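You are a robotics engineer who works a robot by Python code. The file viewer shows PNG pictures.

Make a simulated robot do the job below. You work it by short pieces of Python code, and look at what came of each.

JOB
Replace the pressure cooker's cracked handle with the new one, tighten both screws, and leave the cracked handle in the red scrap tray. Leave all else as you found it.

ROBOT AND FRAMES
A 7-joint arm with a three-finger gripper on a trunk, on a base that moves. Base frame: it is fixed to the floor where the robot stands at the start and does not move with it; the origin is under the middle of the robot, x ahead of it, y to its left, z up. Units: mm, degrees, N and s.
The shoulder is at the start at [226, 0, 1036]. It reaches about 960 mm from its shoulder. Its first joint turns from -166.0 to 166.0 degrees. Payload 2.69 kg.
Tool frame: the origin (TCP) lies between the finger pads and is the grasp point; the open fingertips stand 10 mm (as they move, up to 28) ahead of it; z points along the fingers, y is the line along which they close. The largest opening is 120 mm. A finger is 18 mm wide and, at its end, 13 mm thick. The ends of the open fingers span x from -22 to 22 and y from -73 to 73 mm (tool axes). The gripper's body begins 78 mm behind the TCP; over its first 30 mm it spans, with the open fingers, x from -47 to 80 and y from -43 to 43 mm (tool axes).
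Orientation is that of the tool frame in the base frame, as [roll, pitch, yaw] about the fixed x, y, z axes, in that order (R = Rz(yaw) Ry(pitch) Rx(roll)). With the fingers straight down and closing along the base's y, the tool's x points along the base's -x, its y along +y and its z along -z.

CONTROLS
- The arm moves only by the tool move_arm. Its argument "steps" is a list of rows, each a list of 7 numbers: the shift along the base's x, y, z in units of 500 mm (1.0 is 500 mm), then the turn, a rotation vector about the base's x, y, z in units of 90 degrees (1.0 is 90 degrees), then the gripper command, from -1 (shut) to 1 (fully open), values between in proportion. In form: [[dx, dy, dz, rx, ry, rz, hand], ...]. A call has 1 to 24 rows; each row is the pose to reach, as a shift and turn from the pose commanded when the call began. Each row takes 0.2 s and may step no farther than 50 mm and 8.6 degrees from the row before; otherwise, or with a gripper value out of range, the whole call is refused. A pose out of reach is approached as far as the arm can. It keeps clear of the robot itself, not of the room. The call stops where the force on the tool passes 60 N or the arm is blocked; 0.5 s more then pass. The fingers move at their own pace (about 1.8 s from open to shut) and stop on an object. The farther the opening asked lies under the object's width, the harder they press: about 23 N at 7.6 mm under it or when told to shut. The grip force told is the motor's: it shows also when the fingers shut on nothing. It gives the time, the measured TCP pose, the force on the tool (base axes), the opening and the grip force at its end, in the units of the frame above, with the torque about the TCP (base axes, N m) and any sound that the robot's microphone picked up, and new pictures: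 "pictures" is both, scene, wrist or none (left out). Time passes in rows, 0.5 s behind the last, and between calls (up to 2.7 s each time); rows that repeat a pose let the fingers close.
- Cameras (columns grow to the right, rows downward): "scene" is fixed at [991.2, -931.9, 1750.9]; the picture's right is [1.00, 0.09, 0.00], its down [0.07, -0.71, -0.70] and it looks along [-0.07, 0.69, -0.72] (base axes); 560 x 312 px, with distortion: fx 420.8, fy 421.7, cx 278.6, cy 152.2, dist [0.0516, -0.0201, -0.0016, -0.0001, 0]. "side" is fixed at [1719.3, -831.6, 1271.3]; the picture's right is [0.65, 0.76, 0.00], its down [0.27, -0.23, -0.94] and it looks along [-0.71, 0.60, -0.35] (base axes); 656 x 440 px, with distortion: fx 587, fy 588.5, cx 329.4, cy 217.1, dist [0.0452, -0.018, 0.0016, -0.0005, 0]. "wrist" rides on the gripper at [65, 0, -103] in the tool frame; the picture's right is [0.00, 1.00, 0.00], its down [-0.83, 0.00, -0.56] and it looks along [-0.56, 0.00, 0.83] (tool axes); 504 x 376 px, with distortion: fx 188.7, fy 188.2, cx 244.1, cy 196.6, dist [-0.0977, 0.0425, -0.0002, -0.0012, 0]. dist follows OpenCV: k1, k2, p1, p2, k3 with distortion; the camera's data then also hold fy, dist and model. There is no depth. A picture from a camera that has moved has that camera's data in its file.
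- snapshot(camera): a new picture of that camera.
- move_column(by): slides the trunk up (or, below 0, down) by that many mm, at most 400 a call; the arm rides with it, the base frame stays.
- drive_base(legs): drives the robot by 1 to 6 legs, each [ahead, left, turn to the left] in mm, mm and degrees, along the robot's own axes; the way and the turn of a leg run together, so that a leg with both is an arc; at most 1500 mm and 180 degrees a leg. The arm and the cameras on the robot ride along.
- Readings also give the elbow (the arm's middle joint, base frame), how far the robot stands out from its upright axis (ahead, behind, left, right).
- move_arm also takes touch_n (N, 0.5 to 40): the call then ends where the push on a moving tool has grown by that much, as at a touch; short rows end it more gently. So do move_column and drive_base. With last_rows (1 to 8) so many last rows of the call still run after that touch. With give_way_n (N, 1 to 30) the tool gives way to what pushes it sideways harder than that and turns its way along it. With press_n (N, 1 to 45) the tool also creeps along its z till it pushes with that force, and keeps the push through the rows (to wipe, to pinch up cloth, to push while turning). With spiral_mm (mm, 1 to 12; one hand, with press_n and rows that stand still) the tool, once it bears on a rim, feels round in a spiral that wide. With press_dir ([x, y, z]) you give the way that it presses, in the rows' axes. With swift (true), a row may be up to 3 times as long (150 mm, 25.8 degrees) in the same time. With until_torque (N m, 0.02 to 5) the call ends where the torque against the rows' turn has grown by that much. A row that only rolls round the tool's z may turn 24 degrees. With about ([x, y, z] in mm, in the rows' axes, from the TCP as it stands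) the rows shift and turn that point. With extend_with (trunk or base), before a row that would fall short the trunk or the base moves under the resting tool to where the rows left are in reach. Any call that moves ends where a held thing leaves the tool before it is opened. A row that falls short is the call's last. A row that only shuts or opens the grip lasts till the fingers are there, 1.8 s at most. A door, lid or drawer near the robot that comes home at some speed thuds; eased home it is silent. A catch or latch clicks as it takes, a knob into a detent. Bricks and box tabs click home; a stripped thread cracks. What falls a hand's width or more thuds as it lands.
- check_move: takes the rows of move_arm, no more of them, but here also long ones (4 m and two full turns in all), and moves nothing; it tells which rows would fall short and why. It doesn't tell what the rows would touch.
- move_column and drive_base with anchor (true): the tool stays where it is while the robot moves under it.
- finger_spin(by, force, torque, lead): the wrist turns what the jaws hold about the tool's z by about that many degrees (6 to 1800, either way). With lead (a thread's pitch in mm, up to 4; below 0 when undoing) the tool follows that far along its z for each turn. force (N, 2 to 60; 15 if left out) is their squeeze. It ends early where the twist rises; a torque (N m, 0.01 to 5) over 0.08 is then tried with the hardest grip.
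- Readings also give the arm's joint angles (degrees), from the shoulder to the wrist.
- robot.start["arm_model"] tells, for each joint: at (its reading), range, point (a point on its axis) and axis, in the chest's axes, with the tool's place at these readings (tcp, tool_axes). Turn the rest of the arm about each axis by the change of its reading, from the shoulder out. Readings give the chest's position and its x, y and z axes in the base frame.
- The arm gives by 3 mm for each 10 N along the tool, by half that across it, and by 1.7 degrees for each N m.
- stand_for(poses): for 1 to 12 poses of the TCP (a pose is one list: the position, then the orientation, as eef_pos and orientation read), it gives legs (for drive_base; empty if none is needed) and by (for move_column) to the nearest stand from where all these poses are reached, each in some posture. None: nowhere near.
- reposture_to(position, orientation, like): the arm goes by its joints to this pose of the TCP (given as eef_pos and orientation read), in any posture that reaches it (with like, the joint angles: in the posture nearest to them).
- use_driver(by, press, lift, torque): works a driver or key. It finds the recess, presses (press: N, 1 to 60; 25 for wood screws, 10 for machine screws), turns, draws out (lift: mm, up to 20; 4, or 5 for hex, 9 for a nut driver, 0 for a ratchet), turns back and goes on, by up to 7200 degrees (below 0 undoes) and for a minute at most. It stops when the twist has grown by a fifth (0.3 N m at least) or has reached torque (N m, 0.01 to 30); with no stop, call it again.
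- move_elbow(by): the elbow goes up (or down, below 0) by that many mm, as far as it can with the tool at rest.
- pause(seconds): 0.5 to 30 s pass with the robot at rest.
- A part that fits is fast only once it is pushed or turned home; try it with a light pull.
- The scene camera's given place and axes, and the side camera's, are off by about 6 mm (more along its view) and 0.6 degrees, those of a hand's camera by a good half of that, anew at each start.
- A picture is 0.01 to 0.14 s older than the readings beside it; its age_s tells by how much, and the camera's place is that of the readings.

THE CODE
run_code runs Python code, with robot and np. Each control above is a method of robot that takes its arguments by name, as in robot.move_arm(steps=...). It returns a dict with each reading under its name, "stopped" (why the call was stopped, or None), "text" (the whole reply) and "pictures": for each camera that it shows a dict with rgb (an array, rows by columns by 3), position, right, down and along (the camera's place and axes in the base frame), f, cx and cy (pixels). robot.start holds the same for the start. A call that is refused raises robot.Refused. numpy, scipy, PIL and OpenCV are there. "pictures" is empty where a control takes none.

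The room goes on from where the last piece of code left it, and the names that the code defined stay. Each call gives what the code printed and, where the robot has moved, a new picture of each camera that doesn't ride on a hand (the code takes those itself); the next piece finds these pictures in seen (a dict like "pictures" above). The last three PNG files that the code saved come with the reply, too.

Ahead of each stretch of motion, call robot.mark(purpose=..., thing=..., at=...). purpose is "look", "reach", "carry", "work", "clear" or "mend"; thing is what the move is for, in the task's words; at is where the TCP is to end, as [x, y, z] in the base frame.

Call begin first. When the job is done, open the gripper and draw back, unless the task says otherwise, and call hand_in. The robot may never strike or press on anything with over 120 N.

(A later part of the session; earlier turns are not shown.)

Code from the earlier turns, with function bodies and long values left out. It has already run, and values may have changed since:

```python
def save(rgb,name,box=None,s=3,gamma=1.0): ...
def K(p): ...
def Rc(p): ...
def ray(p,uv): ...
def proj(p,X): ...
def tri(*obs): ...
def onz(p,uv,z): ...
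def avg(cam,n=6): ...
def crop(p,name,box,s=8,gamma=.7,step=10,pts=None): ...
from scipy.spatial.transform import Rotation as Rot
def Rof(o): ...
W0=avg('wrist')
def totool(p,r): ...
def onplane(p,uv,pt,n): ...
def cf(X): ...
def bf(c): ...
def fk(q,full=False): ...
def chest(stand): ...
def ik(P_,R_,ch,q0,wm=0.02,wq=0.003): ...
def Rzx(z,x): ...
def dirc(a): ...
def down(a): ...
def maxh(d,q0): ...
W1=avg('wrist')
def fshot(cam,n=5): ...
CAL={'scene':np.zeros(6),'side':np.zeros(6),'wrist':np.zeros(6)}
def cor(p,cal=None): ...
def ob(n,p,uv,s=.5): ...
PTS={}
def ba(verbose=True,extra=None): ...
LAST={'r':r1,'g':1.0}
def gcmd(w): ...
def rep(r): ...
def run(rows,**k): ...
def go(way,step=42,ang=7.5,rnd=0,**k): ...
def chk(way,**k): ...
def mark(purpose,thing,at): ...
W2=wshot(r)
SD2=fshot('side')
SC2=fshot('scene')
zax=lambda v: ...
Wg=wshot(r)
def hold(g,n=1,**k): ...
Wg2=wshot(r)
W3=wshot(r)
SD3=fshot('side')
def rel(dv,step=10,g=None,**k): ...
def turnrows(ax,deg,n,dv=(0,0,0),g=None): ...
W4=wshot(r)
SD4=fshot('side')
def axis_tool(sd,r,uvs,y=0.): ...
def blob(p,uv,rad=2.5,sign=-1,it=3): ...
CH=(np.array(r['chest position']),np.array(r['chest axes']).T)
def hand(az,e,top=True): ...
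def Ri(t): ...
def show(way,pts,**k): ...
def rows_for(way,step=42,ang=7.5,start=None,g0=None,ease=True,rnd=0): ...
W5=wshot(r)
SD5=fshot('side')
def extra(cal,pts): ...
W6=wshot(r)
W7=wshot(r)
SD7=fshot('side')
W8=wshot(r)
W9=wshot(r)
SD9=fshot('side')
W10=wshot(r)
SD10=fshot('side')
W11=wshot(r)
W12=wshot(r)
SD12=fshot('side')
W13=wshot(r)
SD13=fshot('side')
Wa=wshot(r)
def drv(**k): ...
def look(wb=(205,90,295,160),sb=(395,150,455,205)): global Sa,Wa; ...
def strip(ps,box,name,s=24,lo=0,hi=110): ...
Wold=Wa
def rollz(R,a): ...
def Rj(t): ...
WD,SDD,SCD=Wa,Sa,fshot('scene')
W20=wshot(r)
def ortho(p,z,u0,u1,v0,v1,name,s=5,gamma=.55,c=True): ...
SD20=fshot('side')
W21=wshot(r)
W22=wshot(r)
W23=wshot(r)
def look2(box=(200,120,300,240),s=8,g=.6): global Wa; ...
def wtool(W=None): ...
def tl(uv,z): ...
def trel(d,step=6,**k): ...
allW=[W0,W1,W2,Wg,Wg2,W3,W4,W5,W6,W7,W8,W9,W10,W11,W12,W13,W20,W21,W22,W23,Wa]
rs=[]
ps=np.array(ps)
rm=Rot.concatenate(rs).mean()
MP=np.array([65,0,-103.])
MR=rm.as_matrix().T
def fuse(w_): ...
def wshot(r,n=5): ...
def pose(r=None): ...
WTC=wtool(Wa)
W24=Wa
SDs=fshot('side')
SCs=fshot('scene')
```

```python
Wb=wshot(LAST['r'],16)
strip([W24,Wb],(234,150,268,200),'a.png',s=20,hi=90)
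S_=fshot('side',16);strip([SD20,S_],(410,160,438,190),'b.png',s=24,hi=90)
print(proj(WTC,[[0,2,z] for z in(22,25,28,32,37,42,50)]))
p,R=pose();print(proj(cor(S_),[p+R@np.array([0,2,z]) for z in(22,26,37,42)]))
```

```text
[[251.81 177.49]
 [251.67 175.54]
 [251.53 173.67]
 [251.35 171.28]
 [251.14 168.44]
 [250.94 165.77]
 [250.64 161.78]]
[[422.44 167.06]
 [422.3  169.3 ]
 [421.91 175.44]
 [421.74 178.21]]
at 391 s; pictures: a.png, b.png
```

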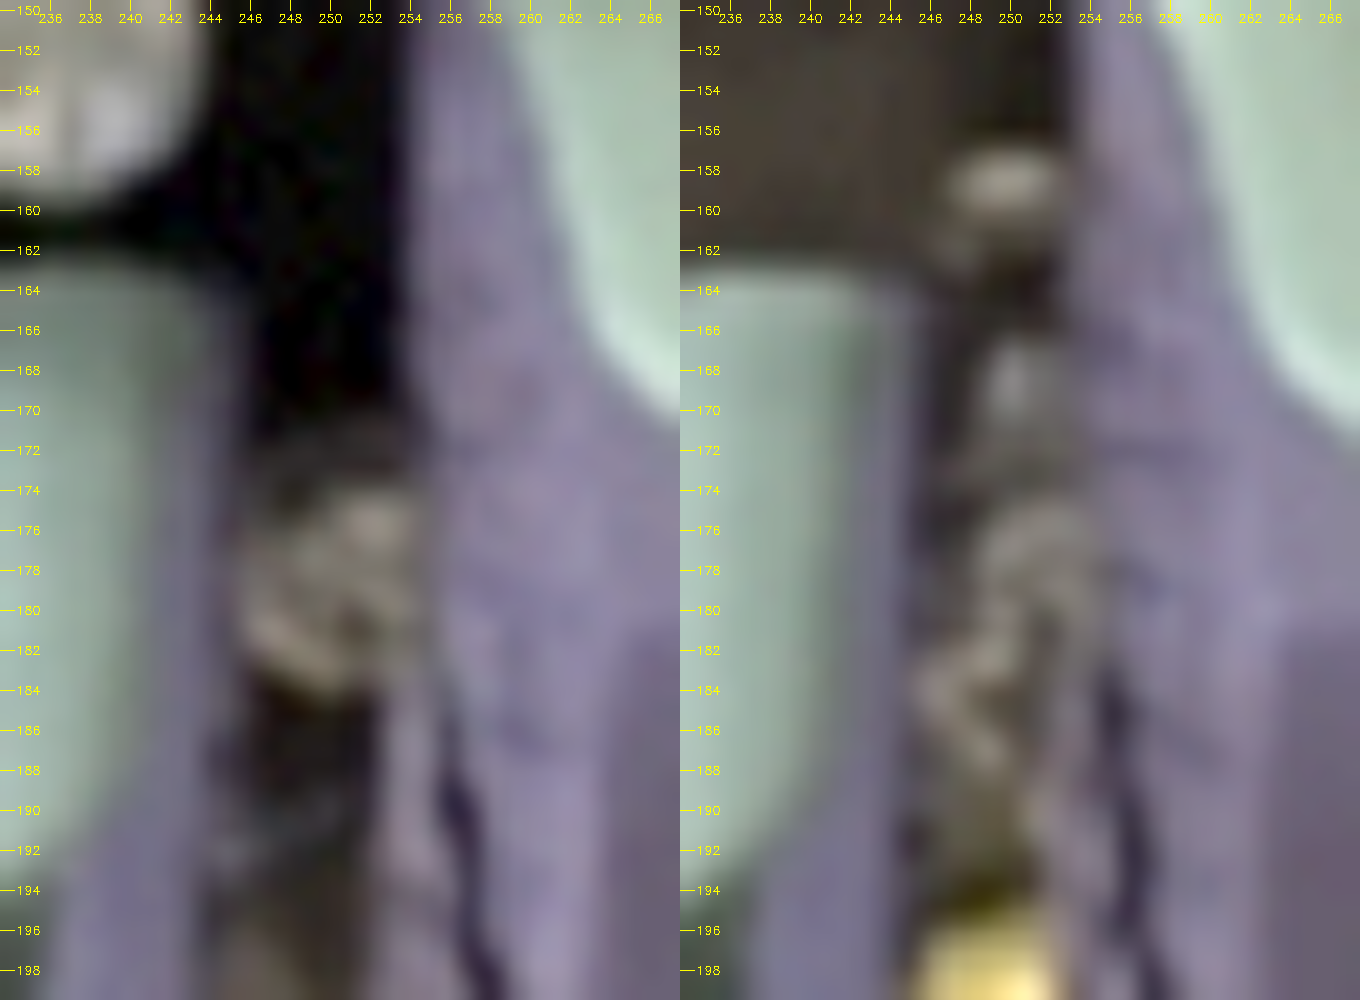

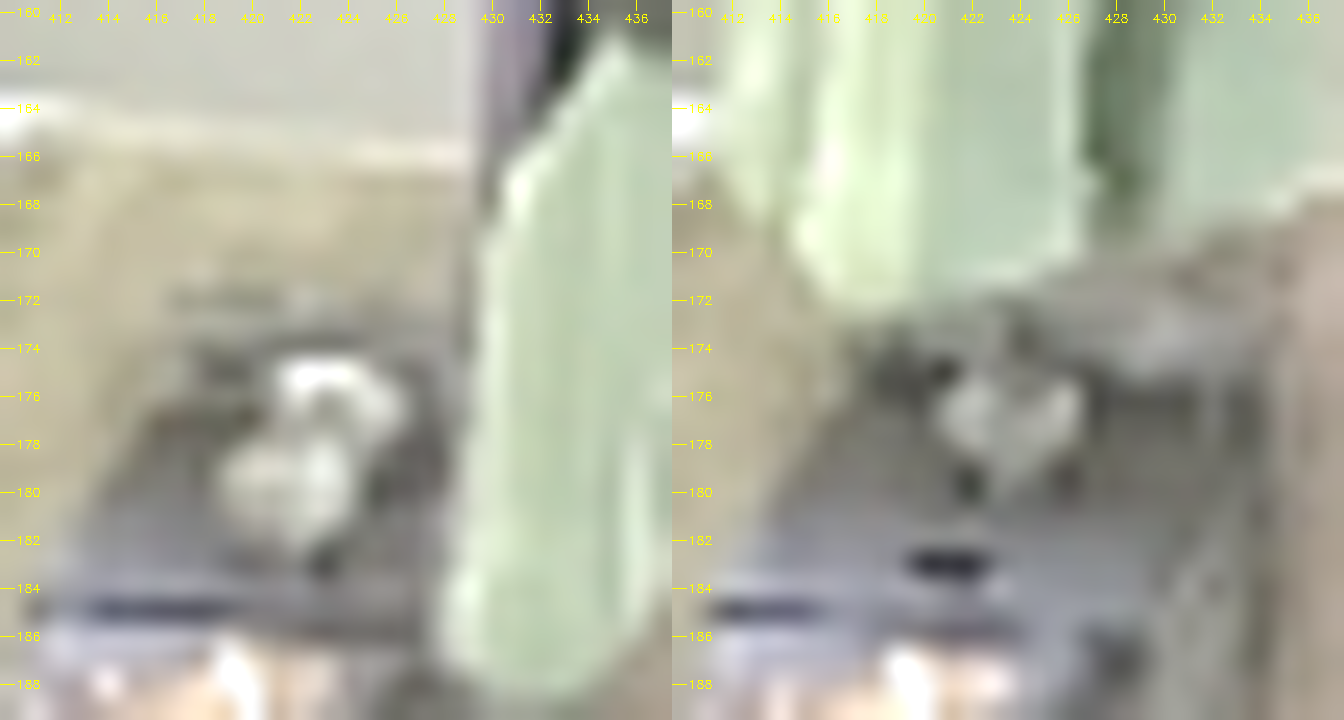

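```python
mark('mend','screws',pose()[0]+[0,0,-21])
r=rel([0,0,-21],step=4,g=gcmd(3.2),touch_n=3)
look2((210,130,290,210),10,.5);W25=Wa
```

```text
t 392.9 stop stopped in row 6: the force on the tool changed by as much as was asked; the commanded pose now lies on the row's line, as far along as the tool got | cf [ 884.2 -610.   992.2] z [-0.01 -0.   -1.  ] xang 60.0 | F [-0.5  0.3  0.1] T [-0.02  0.01  0.01] | w 4.5 8.5 | q [-63.9, 104.6, 72.9, 103.6, -109.0, -102.4, 65.8]
   > joints allow a turn about the tool's z of: [110.0, -240.0]
   > stopped in row 6: the force on the tool changed by as much as was asked; the commanded pose now lies on the row's line, as far along as the tool got
at 393 s; pictures: scene, side, a.png
```

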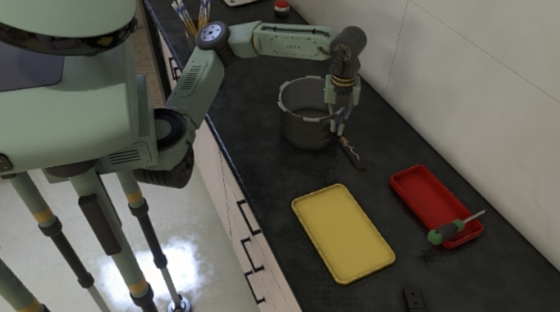

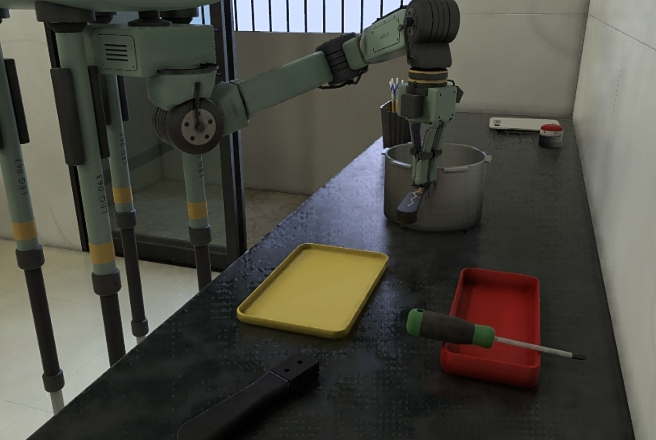

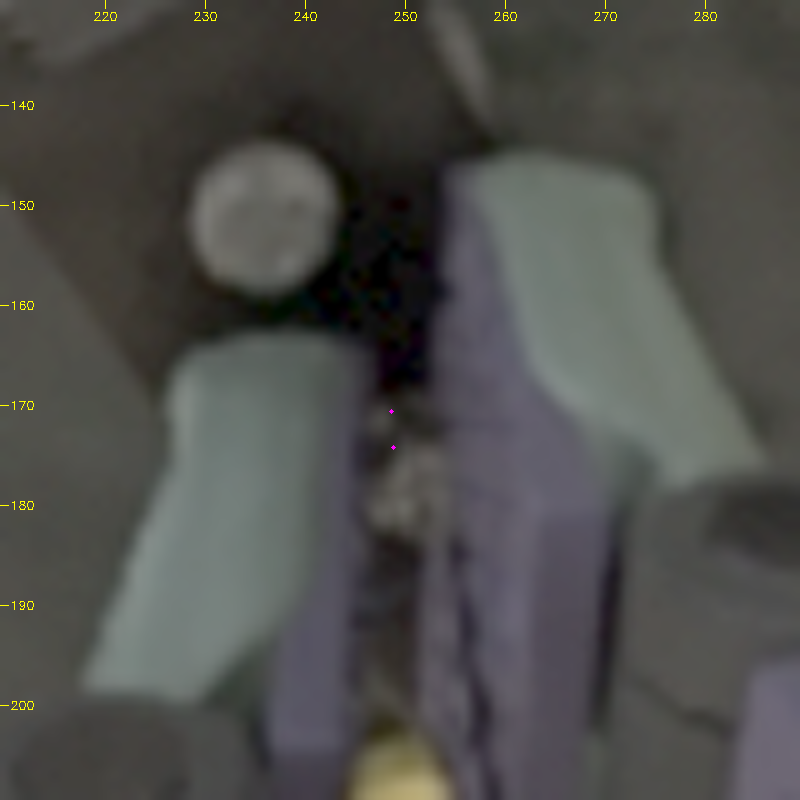

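```python
r=hold(gcmd(9),2)
look2((210,130,290,210),10,.5);W26=Wa
strip([W25,W26],(226,140,270,196),'b.png',s=16,hi=90)
```

```text
t 394.1 stop None | cf [ 883.7 -610.   993.6] z [-0.01 -0.   -1.  ] xang 60.0 | F [ 0.1 -0.3  0.5] T [ 0.03 -0.01 -0.02] | w 8.1 0.0 | q [-63.8, 104.7, 72.7, 103.5, -109.1, -102.6, 65.8]
   > mean force: [-0.29, -0.24, 0.17]
   > joints allow a turn about the tool's z of: [110.0, -240.0]
at 394 s; pictures: scene, side, a.png, b.png
```

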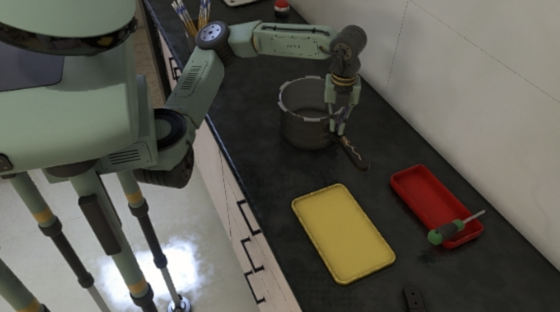

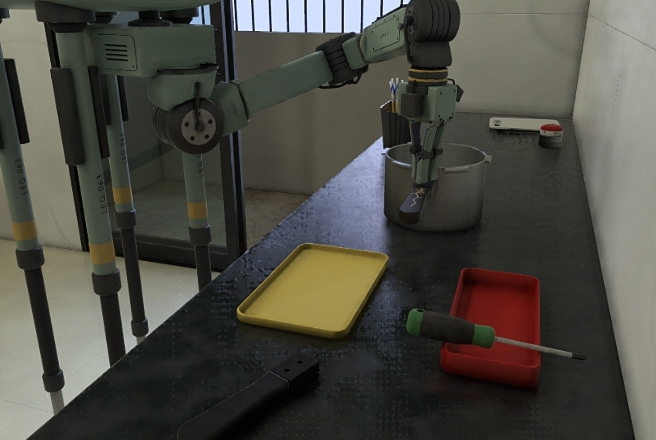

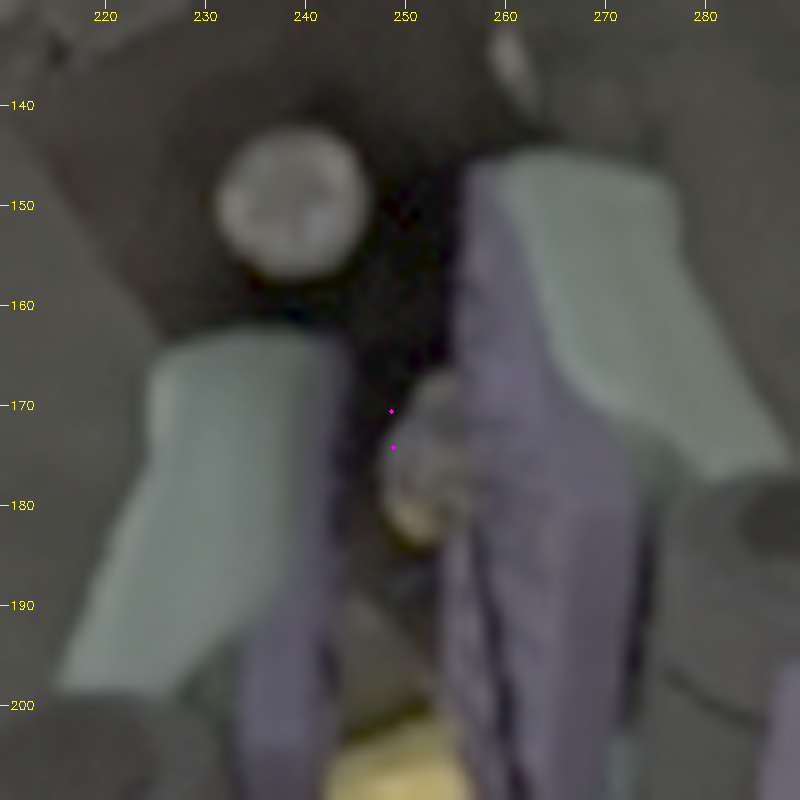

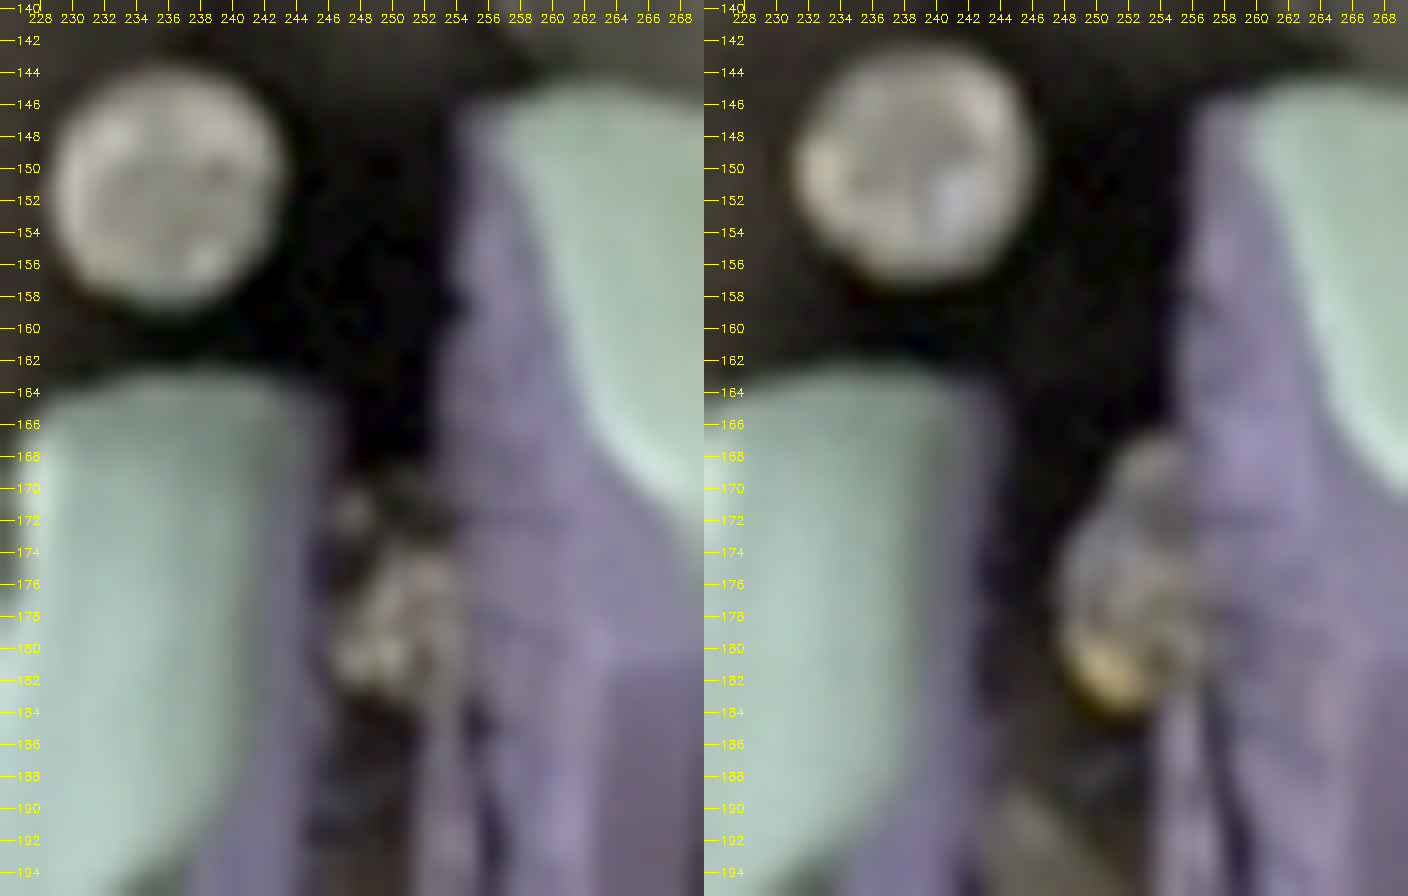

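```python
H1,H2=PTS['h1'].copy(),PTS['h2'].copy();dN=H1-H2;dN[2]=0;dN/=np.linalg.norm(dN);aN=np.degrees(np.arctan2(*cf(dN)[1::-1]));print(cf(H1),cf(H2),aN)
def tiltx(R,a): return R@Rot.from_rotvec([np.radians(a),0,0]).as_matrix()
for a in(aN+90,aN-90):
    R_=down(a);q,e,m=ik(H2+[0,0,45],R_,CH,np.r_[LAST['r']['joint angles'][:6],66-(a-60)]);print(a,'thumb dir',cf(-R_[:,1]),q.round(0),e,m)
```

```text
[  828.4  -1052.92   869.39] [  820.34 -1072.14   869.53] 67.23170646514673
157.23170646514671 thumb dir [-0.39 -0.92  0.  ] [   3.  103.   90.   71. -102.  -95.  -62.] 0.0005855841288210553 20.414476664949547
-22.76829353485327 thumb dir [0.39 0.92 0.  ] [   3.  103.   90.   71. -102.  -95.  118.] 0.0005854458096034139 20.414981969741234
at 394 s; pictures: none, as the robot has not moved
```

```python
p,R=pose();RN=down(aN+90)
tg=H2+[0,0,45]-RN[:,1]*3
mark('carry','screws',tg-[0,0,15])
r=rel([0,0,14],step=7)
p,R=pose()
way=[(p+[0,0,10],None,None),(bf((865,-800,1015)),down(100),None),(tg+[0,0,22]+bf((2,15,0)),down(aN+86),None),(tg,RN,None)]
r=go(way,rnd=1)
look2((210,130,290,210),10,.5);W27=Wa
S27=fshot('side',10);crop(S27,'b.png',(255,315,325,385),s=14,gamma=.5);crop(Wa,'c.png',(180,100,320,240),s=6,gamma=.5)
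```

```text
t 395.0 stop None | cf [ 883.6 -610.9 1006.4] z [-0.01 -0.   -1.  ] xang 60.0 | F [-0.3  0.6  0.3] T [ 0.01 -0.03  0.01] | w 8.1 0.0 | q [-63.5, 105.5, 71.5, 102.3, -110.0, -103.9, 66.1]
   > joints allow a turn about the tool's z of: [110.0, -240.0]
t 398.5 stop None | cf [  818.6 -1074.3   914.8] z [-0.    0.01 -1.  ] xang 157.1 | F [ 0.2  0.5 -0.2] T [-0.02  0.03  0.  ] | w 8.1 0.0 | q [3.9, 107.9, 97.0, 71.0, -109.2, -89.8, -60.9]
   > joints allow a turn about the tool's z of: [230.0, -120.0]
at 399 s; pictures: scene, side, a.png, b.png, c.png
```

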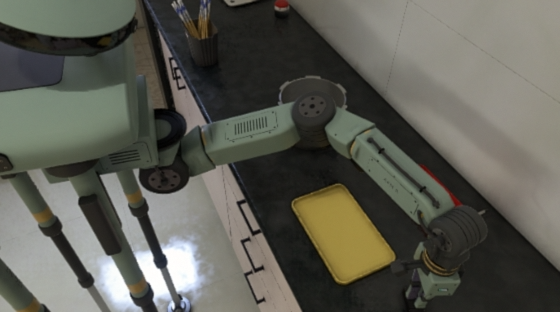

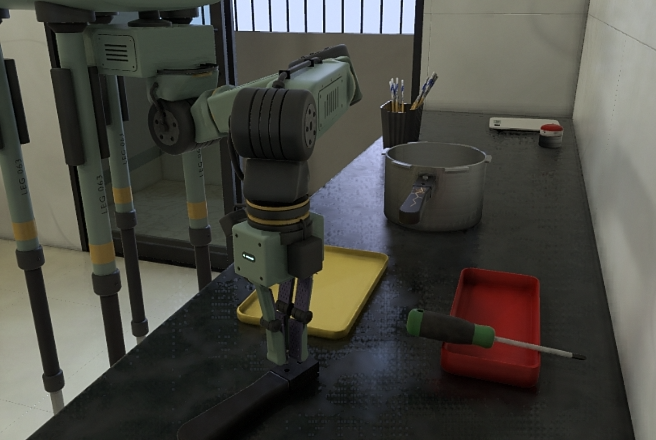

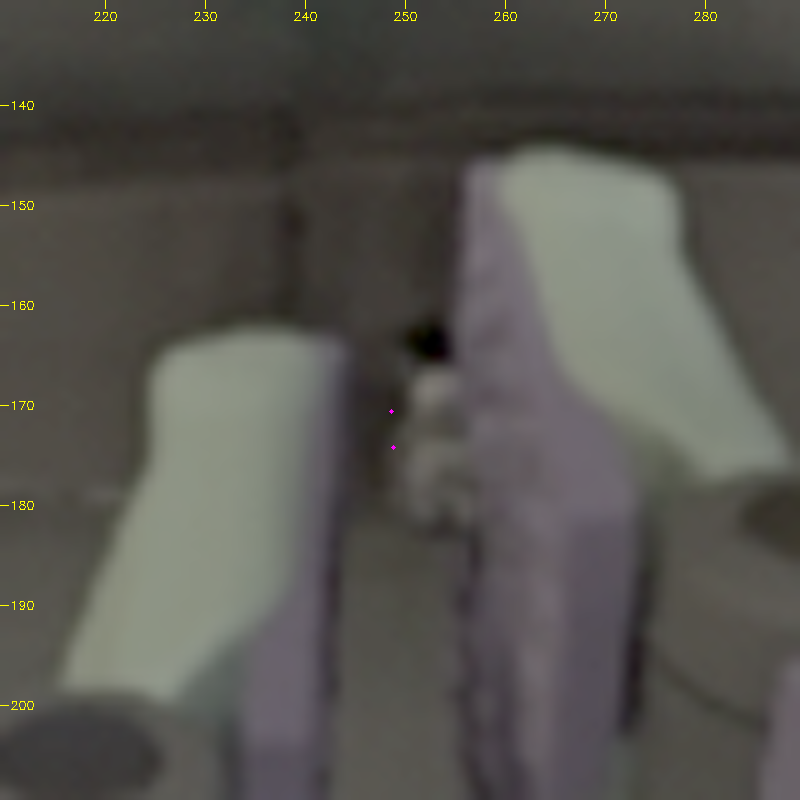

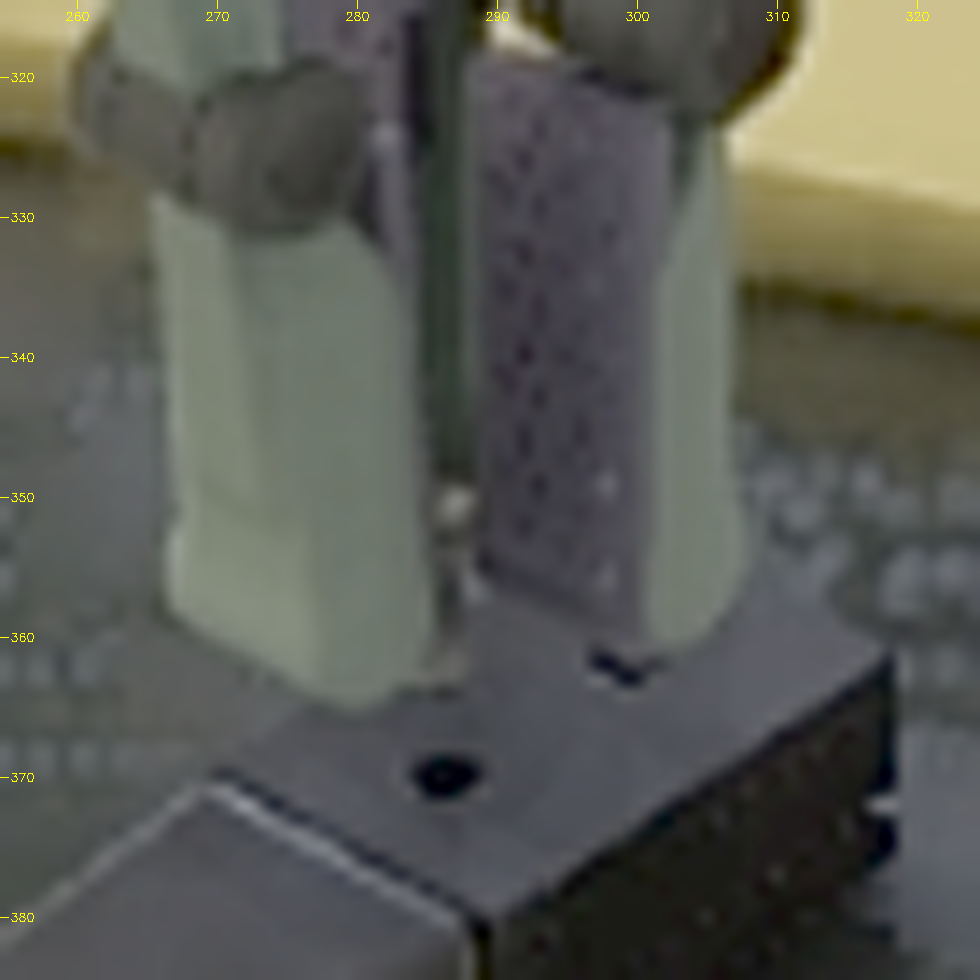

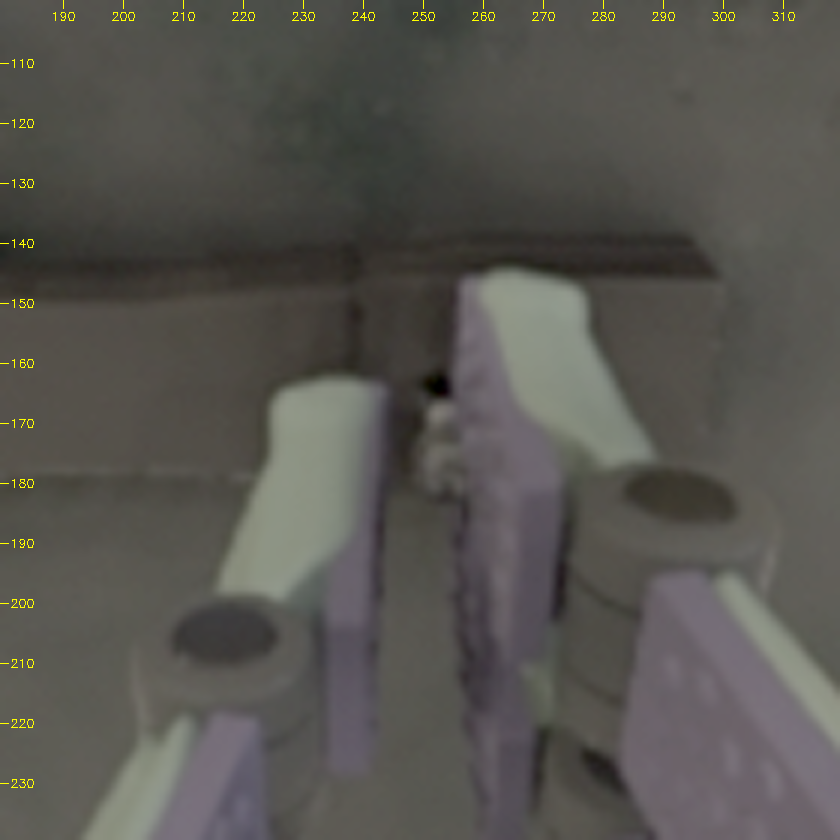

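```python
p,R=pose();S27['tcp'],S27['Rt']=p,R
tp=tri((cor(W27),(253.3,168.6)),(cor(S27),(285.9,362.4)));ho=tri((cor(W27),(252.7,164.2)),(cor(S27),(286.3,369.9)));hd=tri((cor(W27),(255,177)),(cor(S27),(285.5,350.5)))
for n,t in(('tip',tp),('hole',ho),('head',hd)): print(n,R.T@(t[0]-p),t[1],cf(t[0]))
print('H2 in tool',R.T@(H2-p),proj(cor(W27),H2),cf(p))
strip([W27],(240,155,266,190),'a.png',s=26,hi=90);strip([S27],(276,343,296,376),'b.png',s=26,hi=70)
```

```text
tip [ 0.17  3.74 36.24] [0.1, 0.1] [  820.08 -1071.47   879.  ]
hole [-0.34  3.54 45.84] [0.0, 0.0] [  820.46 -1071.81   869.4 ]
head [ 0.76  4.28 21.14] [0.1, 0.1] [  819.77 -1070.82   894.1 ]
H2 in tool [-0.35  3.18 45.71] [[252.23 164.28]] [  818.83 -1075.16   915.22]
at 399 s; pictures: a.png, b.png
```

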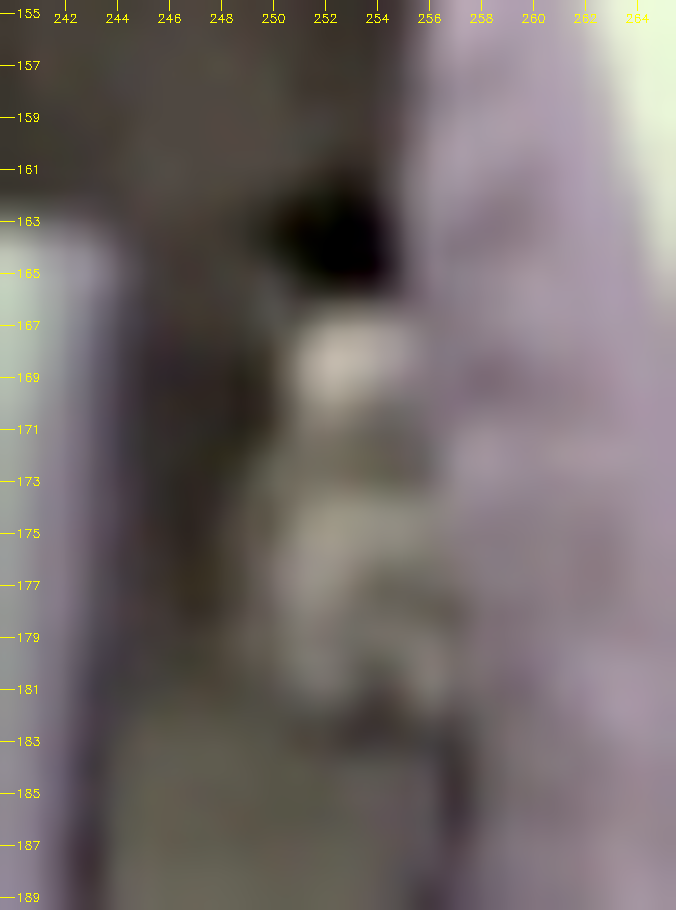

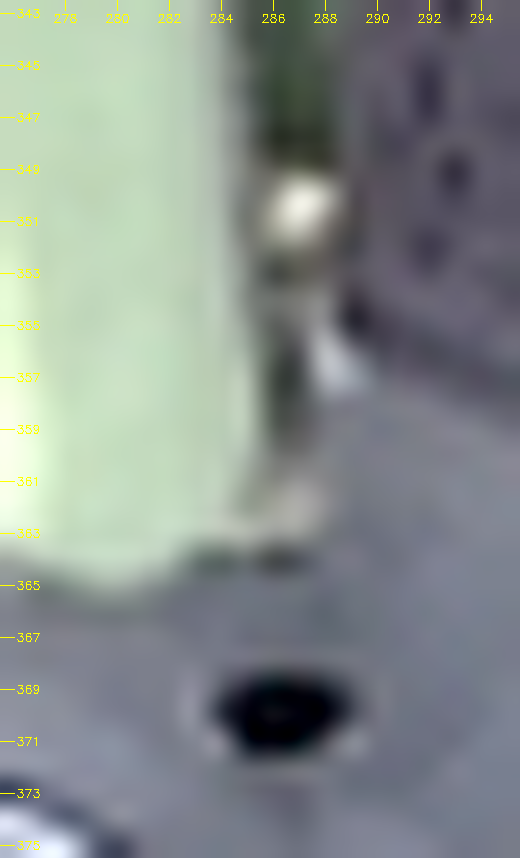

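```python
p,R=pose();g=LAST['g']
mark('carry','screws',p+[0,0,-18])
d0=R@np.array([-.5,-.2,0]);piv=R@np.array([0,3.7,33.])
rows=[list((d0+[0,0,-z])/500)+list(-R[:,0]*a/90)+[g] for z,a in[(4,0),(8,0),(11,0),(13,1.5),(14.5,4),(16,6),(18,6),(20,6)]]
r=run(rows,about=[float(x) for x in piv],touch_n=3)
look2((210,130,290,210),10,.5);W28=Wa
S28=fshot('side',10);crop(S28,'b.png',(255,325,325,395),s=14,gamma=.5)
```

```text
t 400.9 stop stopped in row 8: the force on the tool changed by as much as was asked; the commanded pose now lies on the row's line, as far along as the tool got | cf [  819.6 -1077.7   899.1] z [ 0.04  0.1  -0.99] xang 157.2 | F [-0.3 -0.2  1.2] T [-0.01 -0.    0.06] | w 8.1 0.1 | q [8.4, 107.0, 100.0, 67.5, -106.6, -93.1, -61.3]
   > joints allow a turn about the tool's z of: [230.0, -110.0]
   > stopped in row 8: the force on the tool changed by as much as was asked; the commanded pose now lies on the row's line, as far along as the tool got
at 401 s; pictures: scene, side, a.png, b.png
```

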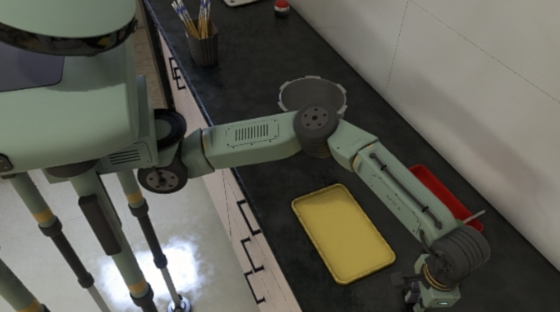

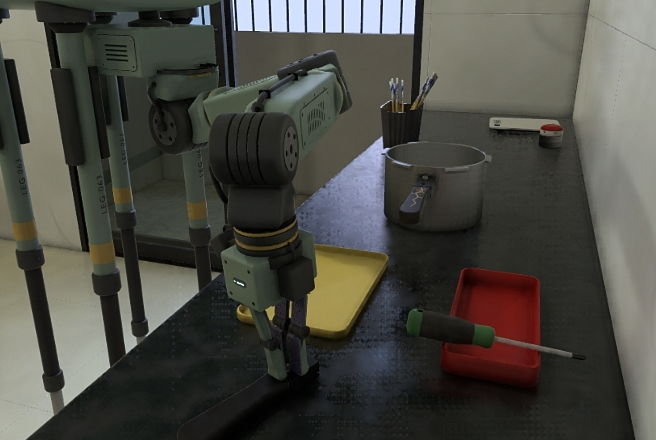

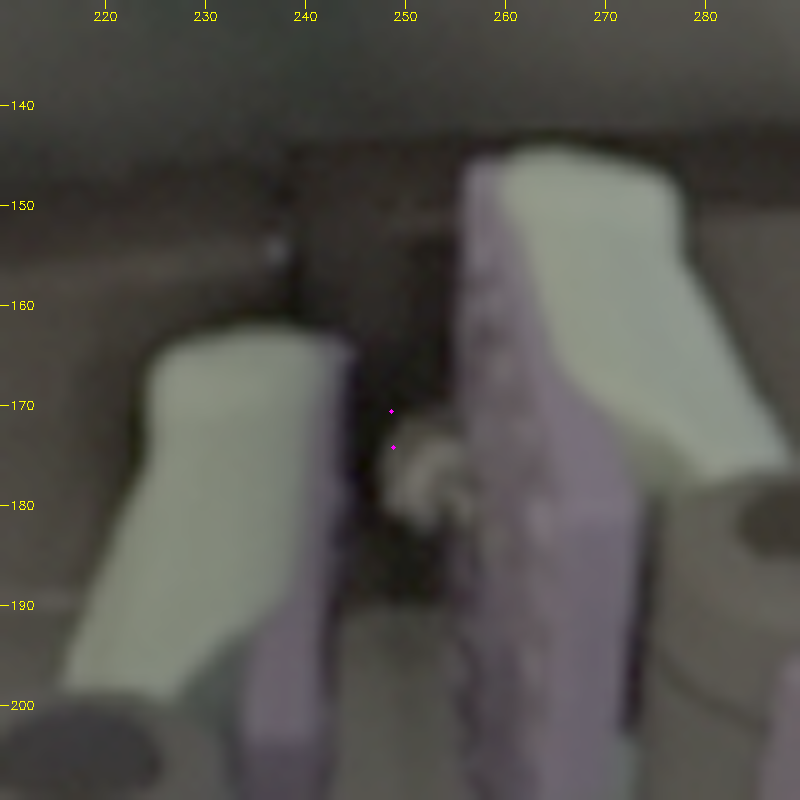

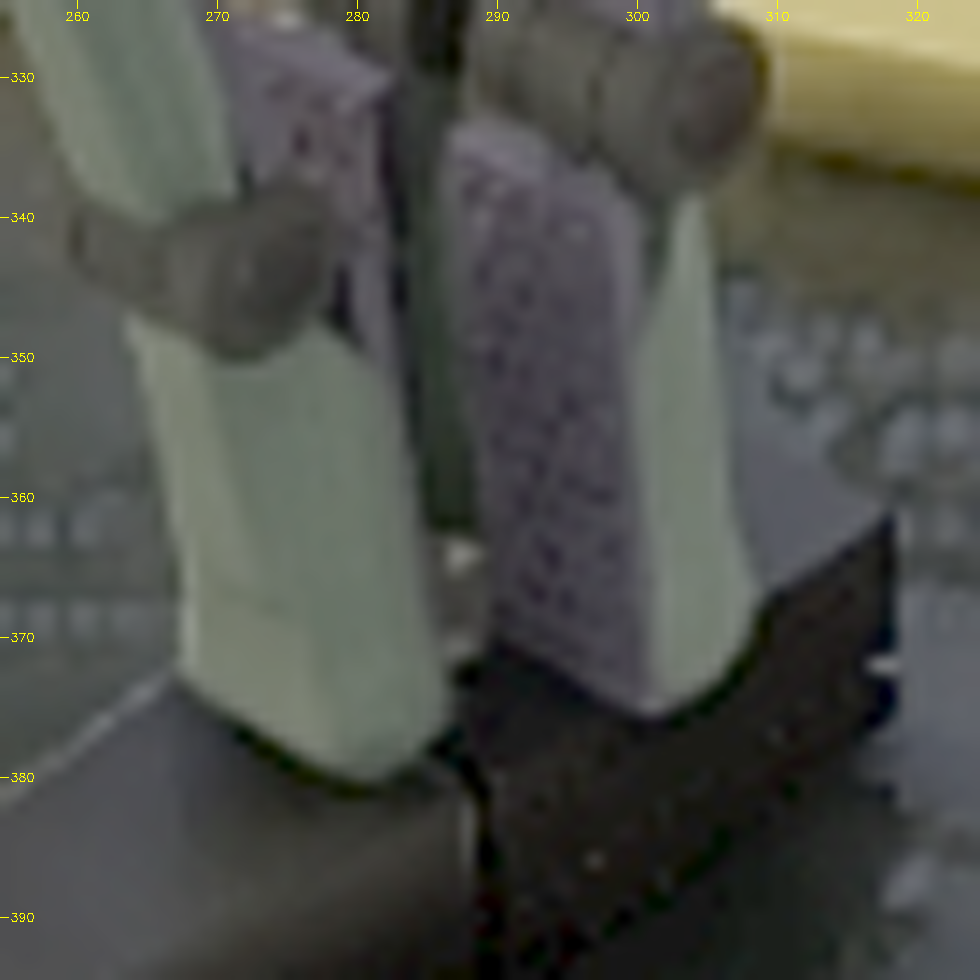

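```python
p,R=pose();yh=R[:,1].copy();yh[2]=0;yh/=np.linalg.norm(yh)
mark('mend','screws',p+yh*3.5)
r=run([[0,0,-3/500,0,0,0,g],[0,0,-6/500,0,0,0,g],[0,0,-6/500,0,0,0,g]])
r=run([list(yh*2/500)+[0,0,0,g],list(yh*3.5/500)+[0,0,0,gcmd(16)],list(yh*3.5/500)+[0,0,0,gcmd(16)]])
look2((210,130,290,210),10,.5);W29=Wa
S29=fshot('side',10);crop(S29,'b.png',(255,325,325,395),s=14,gamma=.5)
```

```text
t 401.5 stop None | cf [  819.3 -1078.1   898.8] z [ 0.04  0.1  -0.99] xang 157.1 | F [ 0.6  0.4 11.5] T [-0.06  0.04 -0.01] | w 7.6 0.2 | q [8.3, 106.8, 99.9, 67.7, -106.3, -92.9, -61.4]
   > joints allow a turn about the tool's z of: [230.0, -110.0]
t 402.2 stop None | cf [  819.6 -1077.1   899.1] z [ 0.04  0.09 -1.  ] xang 157.2 | F [-0.5 -5.3 11.7] T [-0.22  0.1   0.07] | w 15.1 0.1 | q [7.5, 106.8, 99.4, 68.6, -106.3, -92.3, -61.6]
   > joints allow a turn about the tool's z of: [230.0, -110.0]
at 402 s; pictures: scene, side, a.png, b.png
```

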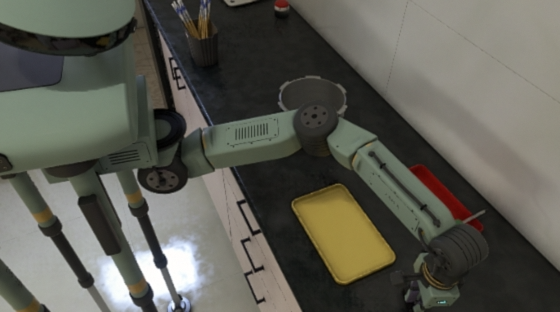

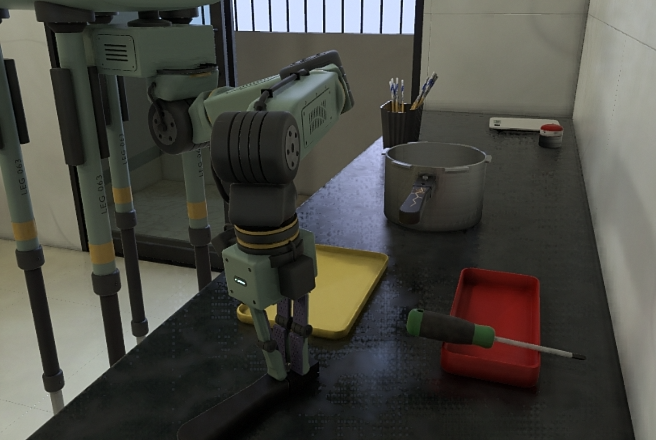

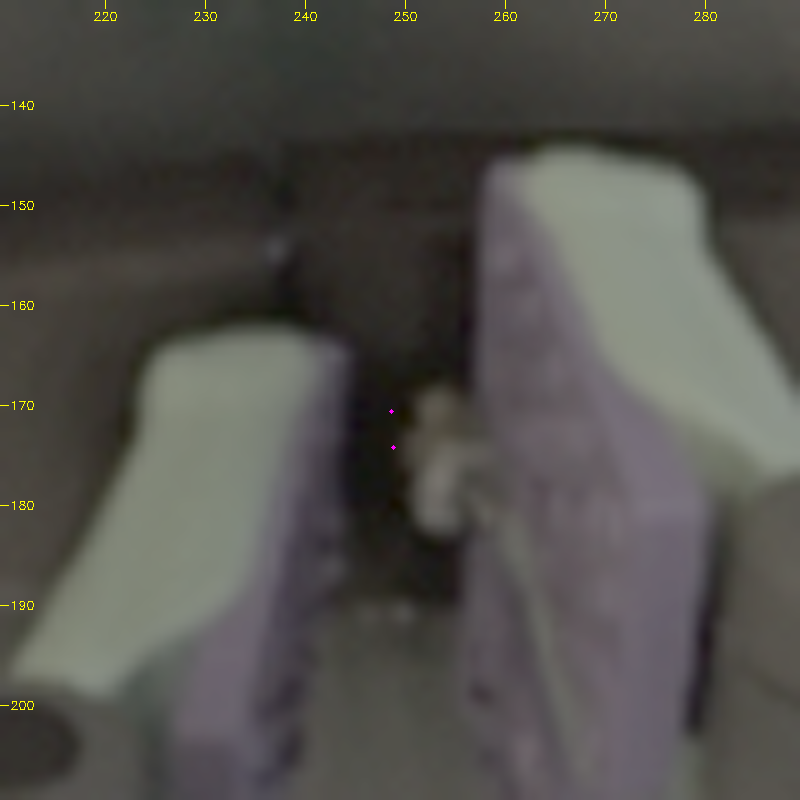

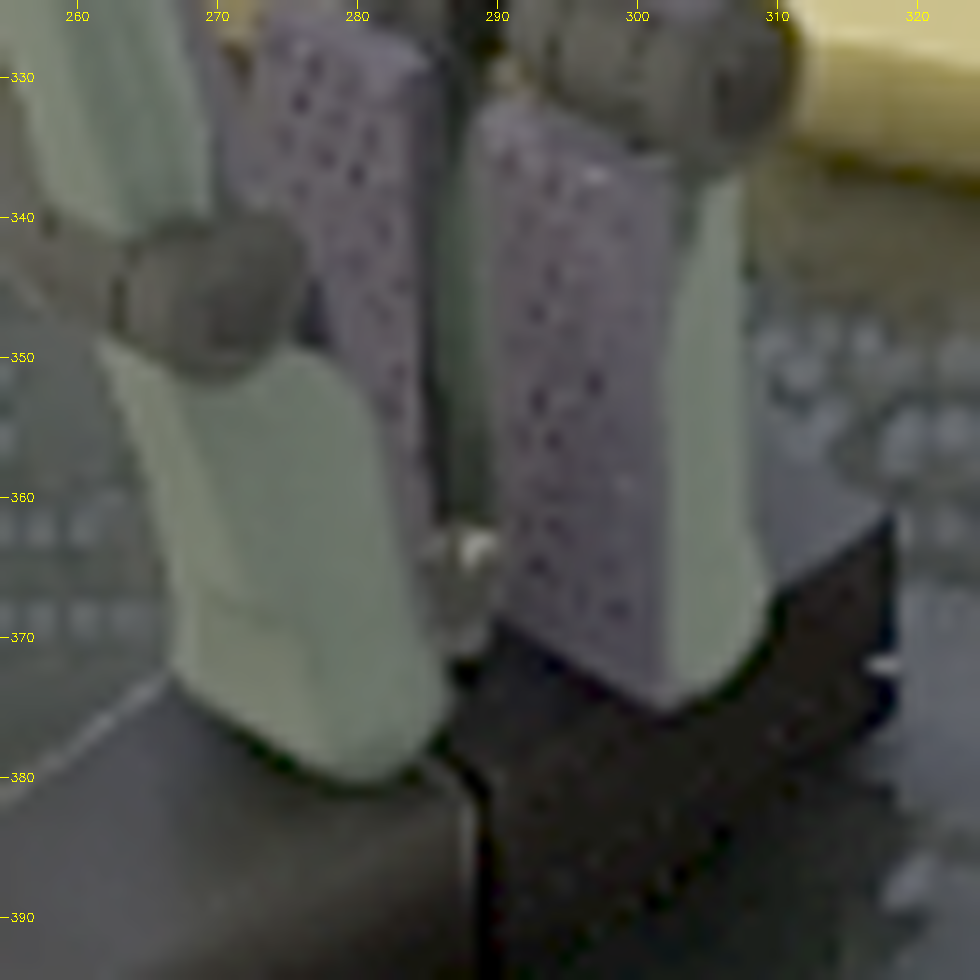

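```python
r=run([list((yh*1.5+[0,0,-2])/500)+[0,0,0,gcmd(24)]]*3)
look2((210,130,290,210),10,.5);W30=Wa
S30=fshot('side',10);crop(S30,'b.png',(255,325,325,395),s=14,gamma=.5)
```

```text
t 403.3 stop None | cf [  818.7 -1073.1   895.2] z [ 0.04  0.1  -0.99] xang 157.2 | F [-0.1 -2.   9.7] T [ 0.08 -0.07  0.03] | w 25.0 0.0 | q [7.5, 106.7, 99.7, 68.5, -106.2, -92.8, -61.4]
   > mean force: [1.6, -2.96, 12.0]
   > joints allow a turn about the tool's z of: [230.0, -110.0]
at 403 s; pictures: scene, side, a.png, b.png
```

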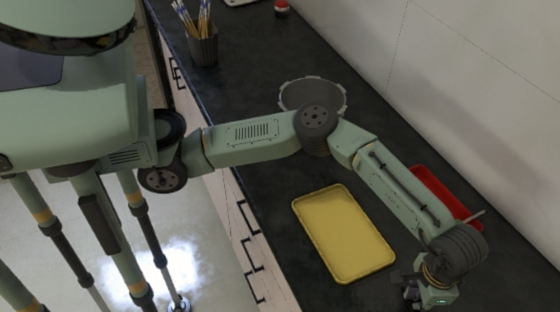

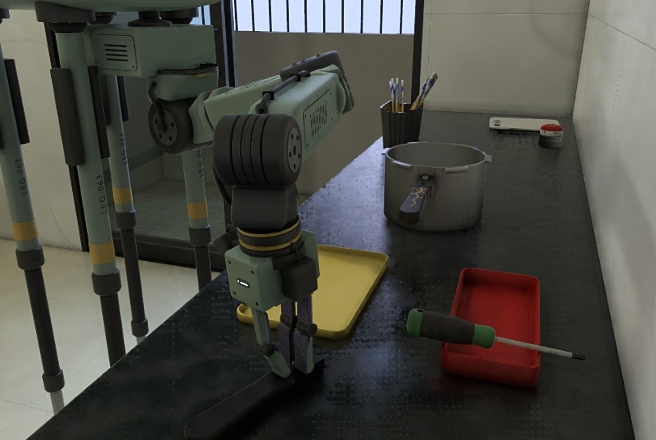

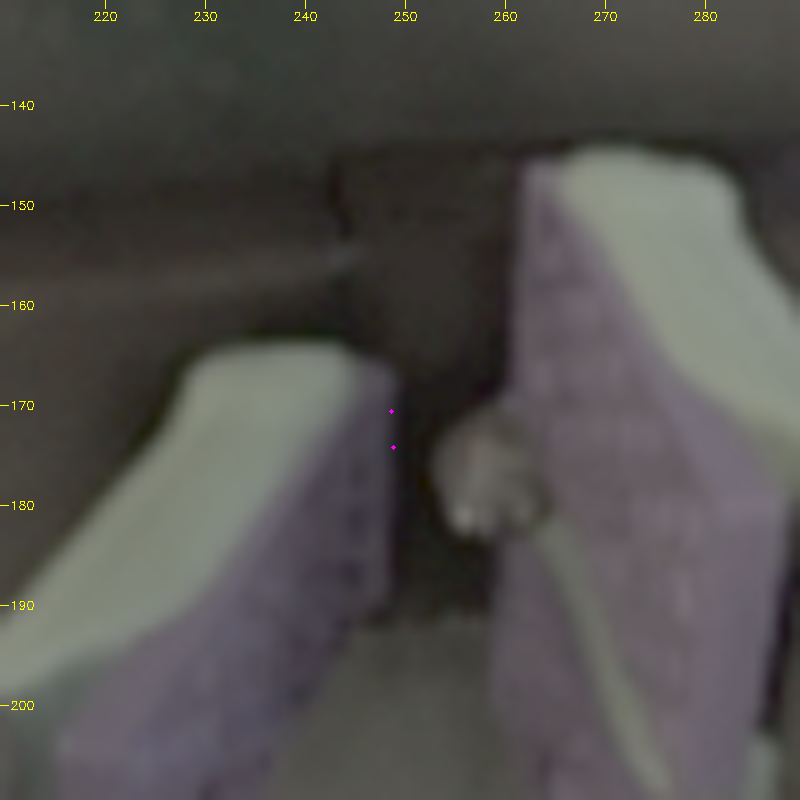

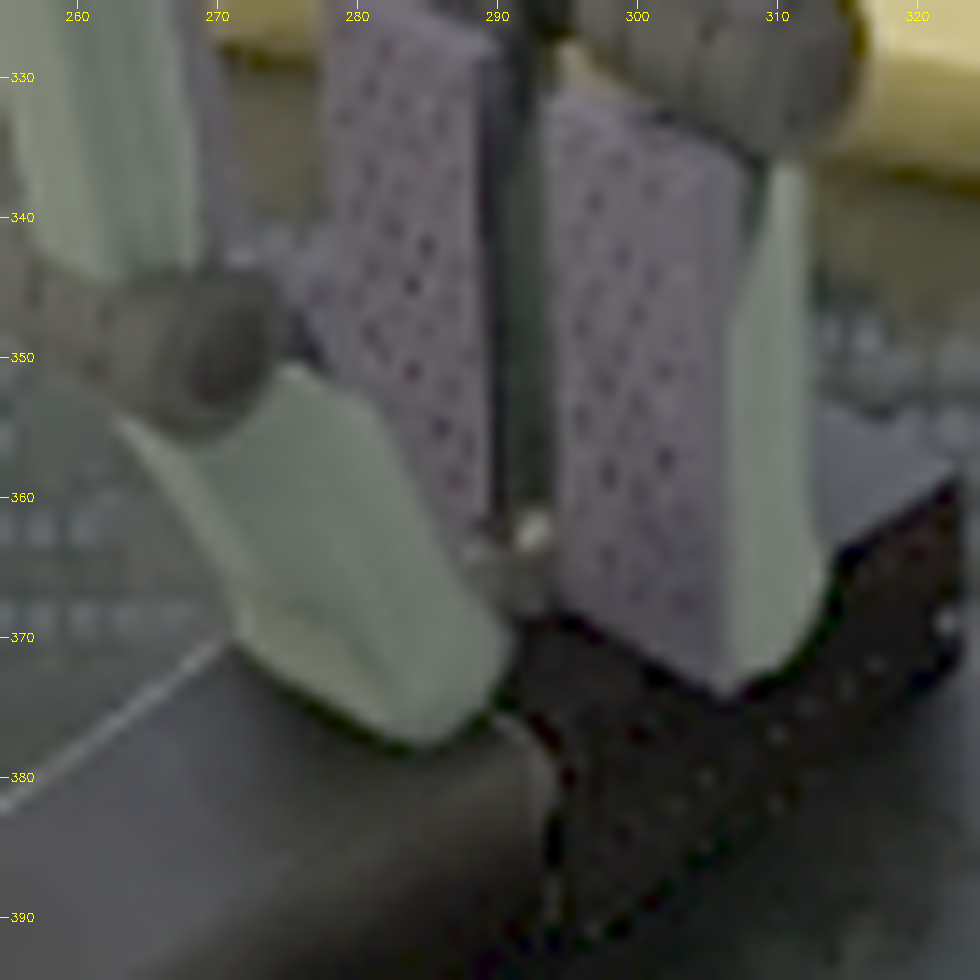

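```python
r=run([[0,0,z/500,0,0,0,gcmd(24)] for z in(2.5,5,7.5,9)])
look2((210,130,290,210),10,.5);W31=Wa
S31=fshot('side',10);crop(S31,'b.png',(255,325,325,395),s=14,gamma=.5)
```

```text
t 404.4 stop None | cf [  821.1 -1070.9   899.5] z [ 0.04  0.1  -0.99] xang 157.2 | F [-0.7 -0.2  1.4] T [-0.03  0.03 -0.01] | w 23.7 0.1 | q [7.3, 106.9, 99.4, 68.6, -106.2, -93.2, -61.5]
   > joints allow a turn about the tool's z of: [230.0, -120.0]
at 404 s; pictures: scene, side, a.png, b.png
```

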